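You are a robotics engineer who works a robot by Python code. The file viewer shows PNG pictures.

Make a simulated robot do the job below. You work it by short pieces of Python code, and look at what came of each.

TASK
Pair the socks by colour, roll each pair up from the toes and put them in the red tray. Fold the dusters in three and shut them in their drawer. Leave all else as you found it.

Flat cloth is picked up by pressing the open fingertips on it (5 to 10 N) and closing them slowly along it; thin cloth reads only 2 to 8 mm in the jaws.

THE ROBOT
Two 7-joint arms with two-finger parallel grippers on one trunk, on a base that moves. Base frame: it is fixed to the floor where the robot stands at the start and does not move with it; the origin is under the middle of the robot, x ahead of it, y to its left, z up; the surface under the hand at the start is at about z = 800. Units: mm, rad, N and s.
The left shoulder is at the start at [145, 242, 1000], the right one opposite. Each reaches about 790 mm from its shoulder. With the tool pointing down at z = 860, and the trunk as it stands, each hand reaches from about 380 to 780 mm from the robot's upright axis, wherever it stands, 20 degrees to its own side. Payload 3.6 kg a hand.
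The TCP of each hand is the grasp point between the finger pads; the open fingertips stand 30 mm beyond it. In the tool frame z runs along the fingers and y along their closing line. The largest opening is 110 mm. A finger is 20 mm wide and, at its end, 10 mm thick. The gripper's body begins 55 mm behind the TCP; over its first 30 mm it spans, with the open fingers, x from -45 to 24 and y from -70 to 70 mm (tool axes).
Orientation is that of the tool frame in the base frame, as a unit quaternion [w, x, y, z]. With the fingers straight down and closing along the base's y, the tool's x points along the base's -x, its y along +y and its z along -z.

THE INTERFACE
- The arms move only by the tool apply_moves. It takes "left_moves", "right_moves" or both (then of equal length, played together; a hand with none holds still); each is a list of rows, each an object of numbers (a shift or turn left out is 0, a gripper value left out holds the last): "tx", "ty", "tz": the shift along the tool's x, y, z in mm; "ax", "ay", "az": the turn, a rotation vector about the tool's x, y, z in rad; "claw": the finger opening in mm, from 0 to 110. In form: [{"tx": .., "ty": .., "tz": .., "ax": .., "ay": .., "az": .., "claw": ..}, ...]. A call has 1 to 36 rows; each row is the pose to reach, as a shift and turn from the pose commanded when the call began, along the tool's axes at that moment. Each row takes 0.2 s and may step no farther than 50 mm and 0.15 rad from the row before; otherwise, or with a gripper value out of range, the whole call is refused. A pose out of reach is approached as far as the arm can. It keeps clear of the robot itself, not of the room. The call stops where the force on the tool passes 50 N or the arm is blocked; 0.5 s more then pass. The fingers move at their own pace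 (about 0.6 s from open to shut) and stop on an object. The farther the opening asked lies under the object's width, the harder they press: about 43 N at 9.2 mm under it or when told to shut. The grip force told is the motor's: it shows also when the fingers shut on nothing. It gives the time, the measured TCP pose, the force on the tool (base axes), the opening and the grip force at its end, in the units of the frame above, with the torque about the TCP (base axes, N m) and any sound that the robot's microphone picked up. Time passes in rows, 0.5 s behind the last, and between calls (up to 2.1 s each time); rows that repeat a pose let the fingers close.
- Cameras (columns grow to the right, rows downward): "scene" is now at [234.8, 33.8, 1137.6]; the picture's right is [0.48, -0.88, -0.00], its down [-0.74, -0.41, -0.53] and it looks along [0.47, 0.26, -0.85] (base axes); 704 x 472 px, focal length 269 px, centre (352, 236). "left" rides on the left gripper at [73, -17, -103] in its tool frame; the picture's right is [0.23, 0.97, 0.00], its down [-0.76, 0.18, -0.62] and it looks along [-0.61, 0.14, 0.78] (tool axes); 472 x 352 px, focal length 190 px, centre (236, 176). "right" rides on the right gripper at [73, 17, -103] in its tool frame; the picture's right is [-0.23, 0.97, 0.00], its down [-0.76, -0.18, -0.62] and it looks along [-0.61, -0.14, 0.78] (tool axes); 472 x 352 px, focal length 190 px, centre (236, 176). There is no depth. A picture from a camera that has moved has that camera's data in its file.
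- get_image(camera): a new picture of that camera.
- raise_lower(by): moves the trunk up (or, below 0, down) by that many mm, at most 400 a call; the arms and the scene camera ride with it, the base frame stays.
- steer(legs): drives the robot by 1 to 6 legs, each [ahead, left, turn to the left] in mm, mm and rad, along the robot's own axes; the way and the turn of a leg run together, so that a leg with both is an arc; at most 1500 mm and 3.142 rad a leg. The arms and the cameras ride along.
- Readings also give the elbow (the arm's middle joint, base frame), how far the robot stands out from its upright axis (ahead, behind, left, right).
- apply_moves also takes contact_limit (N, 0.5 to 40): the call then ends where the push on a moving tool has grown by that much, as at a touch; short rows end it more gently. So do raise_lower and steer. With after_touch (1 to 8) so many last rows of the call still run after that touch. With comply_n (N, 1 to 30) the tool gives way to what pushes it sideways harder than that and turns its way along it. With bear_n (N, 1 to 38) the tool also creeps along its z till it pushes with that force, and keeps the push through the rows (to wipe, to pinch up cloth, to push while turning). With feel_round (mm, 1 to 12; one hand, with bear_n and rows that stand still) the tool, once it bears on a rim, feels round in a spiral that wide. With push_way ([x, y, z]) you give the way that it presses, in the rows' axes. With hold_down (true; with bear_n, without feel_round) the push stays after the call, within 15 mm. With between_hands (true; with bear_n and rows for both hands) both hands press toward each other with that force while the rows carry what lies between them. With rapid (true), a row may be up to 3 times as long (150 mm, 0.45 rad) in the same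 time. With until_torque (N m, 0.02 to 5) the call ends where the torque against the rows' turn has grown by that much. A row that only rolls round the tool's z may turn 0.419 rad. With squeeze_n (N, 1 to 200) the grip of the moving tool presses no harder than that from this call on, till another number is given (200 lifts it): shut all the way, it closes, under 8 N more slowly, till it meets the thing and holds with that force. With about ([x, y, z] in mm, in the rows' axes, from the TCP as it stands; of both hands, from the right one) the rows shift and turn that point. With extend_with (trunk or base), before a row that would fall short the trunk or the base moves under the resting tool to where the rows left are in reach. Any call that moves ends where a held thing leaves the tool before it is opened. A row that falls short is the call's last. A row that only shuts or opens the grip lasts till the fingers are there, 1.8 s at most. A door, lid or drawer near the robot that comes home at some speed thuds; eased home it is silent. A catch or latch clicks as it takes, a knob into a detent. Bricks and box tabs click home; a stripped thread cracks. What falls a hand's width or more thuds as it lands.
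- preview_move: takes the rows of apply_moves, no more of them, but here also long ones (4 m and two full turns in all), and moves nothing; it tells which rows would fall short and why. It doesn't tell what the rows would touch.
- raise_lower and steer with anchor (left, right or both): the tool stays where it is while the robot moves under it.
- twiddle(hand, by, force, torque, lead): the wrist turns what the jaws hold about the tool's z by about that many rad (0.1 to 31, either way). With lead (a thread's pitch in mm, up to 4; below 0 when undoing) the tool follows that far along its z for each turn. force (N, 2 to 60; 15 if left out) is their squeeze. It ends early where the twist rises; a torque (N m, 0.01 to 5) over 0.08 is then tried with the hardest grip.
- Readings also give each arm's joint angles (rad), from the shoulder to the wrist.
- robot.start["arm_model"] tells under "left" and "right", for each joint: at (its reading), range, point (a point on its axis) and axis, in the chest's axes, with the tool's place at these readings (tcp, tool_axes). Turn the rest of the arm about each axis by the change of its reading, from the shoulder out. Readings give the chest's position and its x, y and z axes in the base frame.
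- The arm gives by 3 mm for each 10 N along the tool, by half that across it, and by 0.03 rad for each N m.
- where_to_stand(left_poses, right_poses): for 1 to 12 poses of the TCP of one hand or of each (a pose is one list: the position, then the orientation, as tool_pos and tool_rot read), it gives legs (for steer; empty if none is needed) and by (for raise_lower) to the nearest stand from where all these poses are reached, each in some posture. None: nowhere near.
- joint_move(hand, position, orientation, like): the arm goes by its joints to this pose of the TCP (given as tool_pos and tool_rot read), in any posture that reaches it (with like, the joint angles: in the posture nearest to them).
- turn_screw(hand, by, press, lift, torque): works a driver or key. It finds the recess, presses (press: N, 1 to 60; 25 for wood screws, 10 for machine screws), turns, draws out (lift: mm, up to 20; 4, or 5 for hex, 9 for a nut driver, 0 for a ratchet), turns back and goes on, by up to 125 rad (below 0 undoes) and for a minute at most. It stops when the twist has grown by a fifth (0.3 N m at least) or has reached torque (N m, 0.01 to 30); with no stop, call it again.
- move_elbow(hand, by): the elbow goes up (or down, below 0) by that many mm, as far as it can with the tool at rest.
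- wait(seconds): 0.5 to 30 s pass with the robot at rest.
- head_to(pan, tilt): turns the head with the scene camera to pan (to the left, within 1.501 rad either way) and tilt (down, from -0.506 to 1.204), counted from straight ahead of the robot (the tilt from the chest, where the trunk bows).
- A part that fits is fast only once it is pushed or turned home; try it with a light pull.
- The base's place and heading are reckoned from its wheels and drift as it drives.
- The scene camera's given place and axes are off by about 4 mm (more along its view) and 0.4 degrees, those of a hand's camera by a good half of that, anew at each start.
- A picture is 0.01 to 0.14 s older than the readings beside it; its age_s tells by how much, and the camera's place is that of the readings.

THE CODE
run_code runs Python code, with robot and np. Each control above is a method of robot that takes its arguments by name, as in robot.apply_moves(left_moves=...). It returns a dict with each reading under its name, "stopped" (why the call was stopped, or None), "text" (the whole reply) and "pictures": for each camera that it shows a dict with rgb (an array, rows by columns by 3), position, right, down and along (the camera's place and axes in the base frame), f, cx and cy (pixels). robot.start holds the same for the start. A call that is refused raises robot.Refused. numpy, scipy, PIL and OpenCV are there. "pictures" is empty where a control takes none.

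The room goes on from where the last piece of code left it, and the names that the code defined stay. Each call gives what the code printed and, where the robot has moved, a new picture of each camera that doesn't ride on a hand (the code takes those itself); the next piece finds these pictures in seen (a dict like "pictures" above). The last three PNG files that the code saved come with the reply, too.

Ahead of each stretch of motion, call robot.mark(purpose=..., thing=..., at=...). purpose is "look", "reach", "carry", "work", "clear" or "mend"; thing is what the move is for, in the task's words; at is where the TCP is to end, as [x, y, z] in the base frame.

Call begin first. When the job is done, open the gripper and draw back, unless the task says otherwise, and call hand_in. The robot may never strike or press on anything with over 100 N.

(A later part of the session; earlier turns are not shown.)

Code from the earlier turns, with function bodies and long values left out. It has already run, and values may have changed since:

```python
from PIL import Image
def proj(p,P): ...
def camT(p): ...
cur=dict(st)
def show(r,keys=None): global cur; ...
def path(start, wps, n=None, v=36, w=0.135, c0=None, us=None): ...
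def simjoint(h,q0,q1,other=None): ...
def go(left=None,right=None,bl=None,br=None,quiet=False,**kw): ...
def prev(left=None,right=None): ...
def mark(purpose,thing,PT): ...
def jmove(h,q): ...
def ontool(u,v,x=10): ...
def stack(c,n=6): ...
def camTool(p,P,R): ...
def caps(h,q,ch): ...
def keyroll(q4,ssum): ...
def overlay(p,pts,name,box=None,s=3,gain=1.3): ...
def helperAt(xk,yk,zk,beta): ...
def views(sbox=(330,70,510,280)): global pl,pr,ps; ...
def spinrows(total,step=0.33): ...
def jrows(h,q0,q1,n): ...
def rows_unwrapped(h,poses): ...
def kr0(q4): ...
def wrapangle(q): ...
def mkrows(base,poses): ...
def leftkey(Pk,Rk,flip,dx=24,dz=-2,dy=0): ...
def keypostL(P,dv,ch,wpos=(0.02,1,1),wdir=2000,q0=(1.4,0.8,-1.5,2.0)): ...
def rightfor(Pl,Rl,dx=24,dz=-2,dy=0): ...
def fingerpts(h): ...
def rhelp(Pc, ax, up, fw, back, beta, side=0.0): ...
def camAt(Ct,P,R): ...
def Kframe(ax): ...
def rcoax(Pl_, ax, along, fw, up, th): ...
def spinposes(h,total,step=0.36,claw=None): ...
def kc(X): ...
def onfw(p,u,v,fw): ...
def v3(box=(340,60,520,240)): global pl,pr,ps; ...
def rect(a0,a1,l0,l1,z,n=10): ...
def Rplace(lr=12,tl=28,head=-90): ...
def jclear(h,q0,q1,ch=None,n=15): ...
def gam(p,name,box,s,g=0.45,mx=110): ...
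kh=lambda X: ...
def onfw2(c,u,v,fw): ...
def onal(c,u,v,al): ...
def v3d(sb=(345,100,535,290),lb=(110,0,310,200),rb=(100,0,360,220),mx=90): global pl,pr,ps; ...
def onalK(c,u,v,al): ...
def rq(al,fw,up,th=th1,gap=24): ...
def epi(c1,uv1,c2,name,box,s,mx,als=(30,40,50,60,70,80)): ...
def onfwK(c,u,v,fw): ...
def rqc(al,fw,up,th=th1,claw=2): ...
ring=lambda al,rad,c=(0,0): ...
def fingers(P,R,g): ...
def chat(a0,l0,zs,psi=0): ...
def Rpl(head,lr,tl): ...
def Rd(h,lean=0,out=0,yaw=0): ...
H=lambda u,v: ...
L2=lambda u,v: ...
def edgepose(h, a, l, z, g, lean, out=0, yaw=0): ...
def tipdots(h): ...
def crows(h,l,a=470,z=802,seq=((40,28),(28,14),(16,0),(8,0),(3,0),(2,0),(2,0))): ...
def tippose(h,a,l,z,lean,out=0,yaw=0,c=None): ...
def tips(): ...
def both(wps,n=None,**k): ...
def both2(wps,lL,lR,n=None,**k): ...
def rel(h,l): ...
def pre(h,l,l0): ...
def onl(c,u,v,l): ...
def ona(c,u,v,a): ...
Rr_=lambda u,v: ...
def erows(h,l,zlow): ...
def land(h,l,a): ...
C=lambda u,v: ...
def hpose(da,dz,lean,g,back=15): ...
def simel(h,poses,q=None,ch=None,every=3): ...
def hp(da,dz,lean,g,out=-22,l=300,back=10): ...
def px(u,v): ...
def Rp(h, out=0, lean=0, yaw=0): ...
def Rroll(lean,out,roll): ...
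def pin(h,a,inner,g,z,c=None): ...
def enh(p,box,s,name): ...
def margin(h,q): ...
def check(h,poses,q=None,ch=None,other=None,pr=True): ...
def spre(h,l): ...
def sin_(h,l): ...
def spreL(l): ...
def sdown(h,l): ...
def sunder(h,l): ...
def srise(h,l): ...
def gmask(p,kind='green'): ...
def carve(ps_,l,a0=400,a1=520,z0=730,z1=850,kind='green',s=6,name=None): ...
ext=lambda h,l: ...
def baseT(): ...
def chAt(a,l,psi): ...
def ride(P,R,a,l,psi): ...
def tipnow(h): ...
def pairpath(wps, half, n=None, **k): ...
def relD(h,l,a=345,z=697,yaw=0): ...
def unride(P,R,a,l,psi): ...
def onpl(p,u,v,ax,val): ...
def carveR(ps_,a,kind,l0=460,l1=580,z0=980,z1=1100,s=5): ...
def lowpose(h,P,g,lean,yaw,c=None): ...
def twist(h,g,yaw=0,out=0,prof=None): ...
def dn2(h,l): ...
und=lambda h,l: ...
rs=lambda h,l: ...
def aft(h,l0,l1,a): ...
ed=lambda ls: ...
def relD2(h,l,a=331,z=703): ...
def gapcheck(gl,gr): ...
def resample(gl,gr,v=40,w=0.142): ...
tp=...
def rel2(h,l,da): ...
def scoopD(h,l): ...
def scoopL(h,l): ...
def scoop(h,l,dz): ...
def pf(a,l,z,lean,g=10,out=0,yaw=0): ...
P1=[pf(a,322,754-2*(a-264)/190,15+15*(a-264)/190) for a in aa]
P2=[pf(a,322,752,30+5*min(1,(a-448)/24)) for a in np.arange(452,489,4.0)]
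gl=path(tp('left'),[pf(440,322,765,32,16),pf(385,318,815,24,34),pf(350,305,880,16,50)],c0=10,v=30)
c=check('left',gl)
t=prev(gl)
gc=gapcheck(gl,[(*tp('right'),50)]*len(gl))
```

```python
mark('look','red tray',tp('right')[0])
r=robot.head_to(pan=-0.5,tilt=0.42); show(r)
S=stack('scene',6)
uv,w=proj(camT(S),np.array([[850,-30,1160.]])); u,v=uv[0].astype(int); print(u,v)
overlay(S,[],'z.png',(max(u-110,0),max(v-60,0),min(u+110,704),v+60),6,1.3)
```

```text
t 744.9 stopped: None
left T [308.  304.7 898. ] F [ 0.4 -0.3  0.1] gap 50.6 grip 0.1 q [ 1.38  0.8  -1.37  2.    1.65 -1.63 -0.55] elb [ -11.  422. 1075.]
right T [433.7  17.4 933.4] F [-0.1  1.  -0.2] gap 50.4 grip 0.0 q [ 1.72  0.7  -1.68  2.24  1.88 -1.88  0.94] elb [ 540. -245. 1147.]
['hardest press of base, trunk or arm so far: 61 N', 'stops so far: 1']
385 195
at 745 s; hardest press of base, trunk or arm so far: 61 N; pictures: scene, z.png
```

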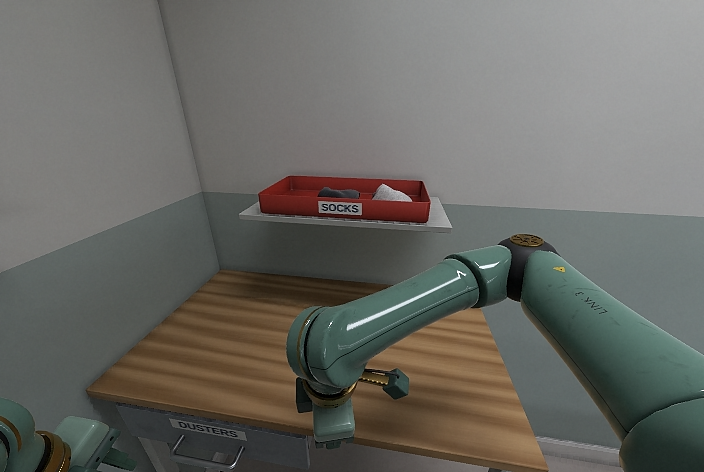

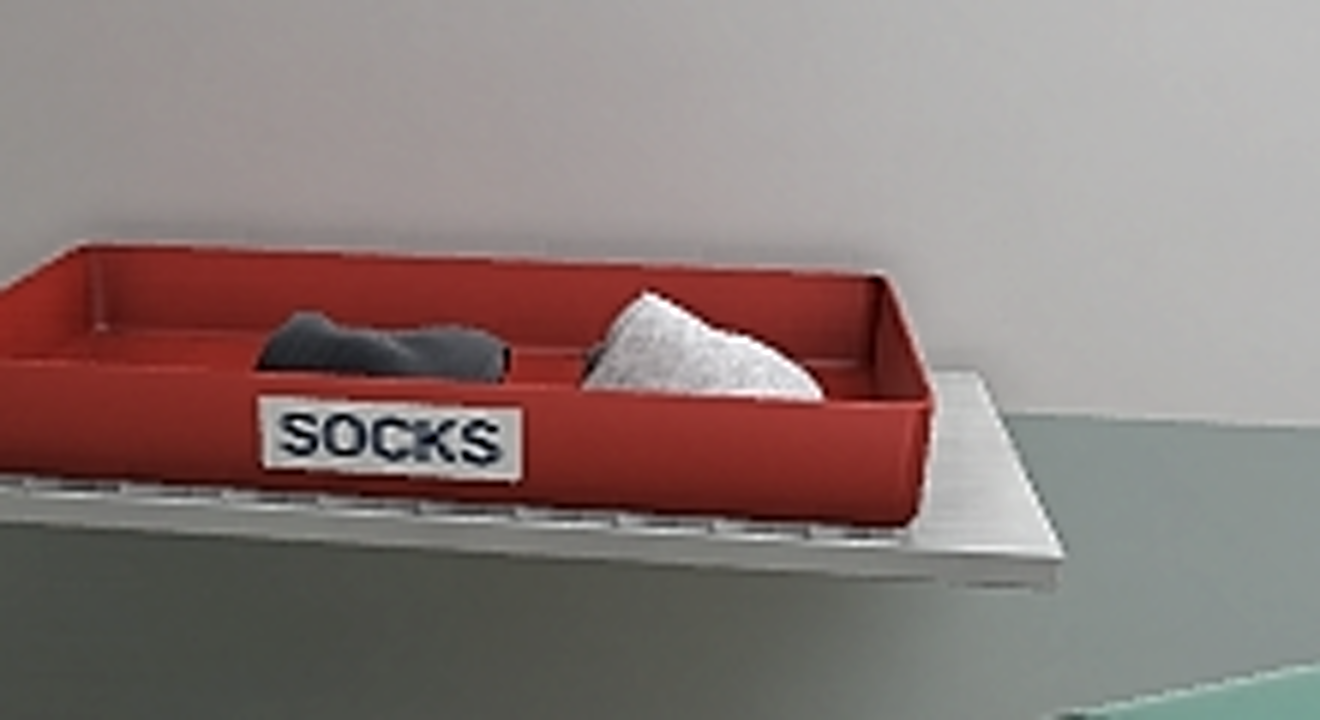

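Request:
hand_in()

```text
Handed in.
```

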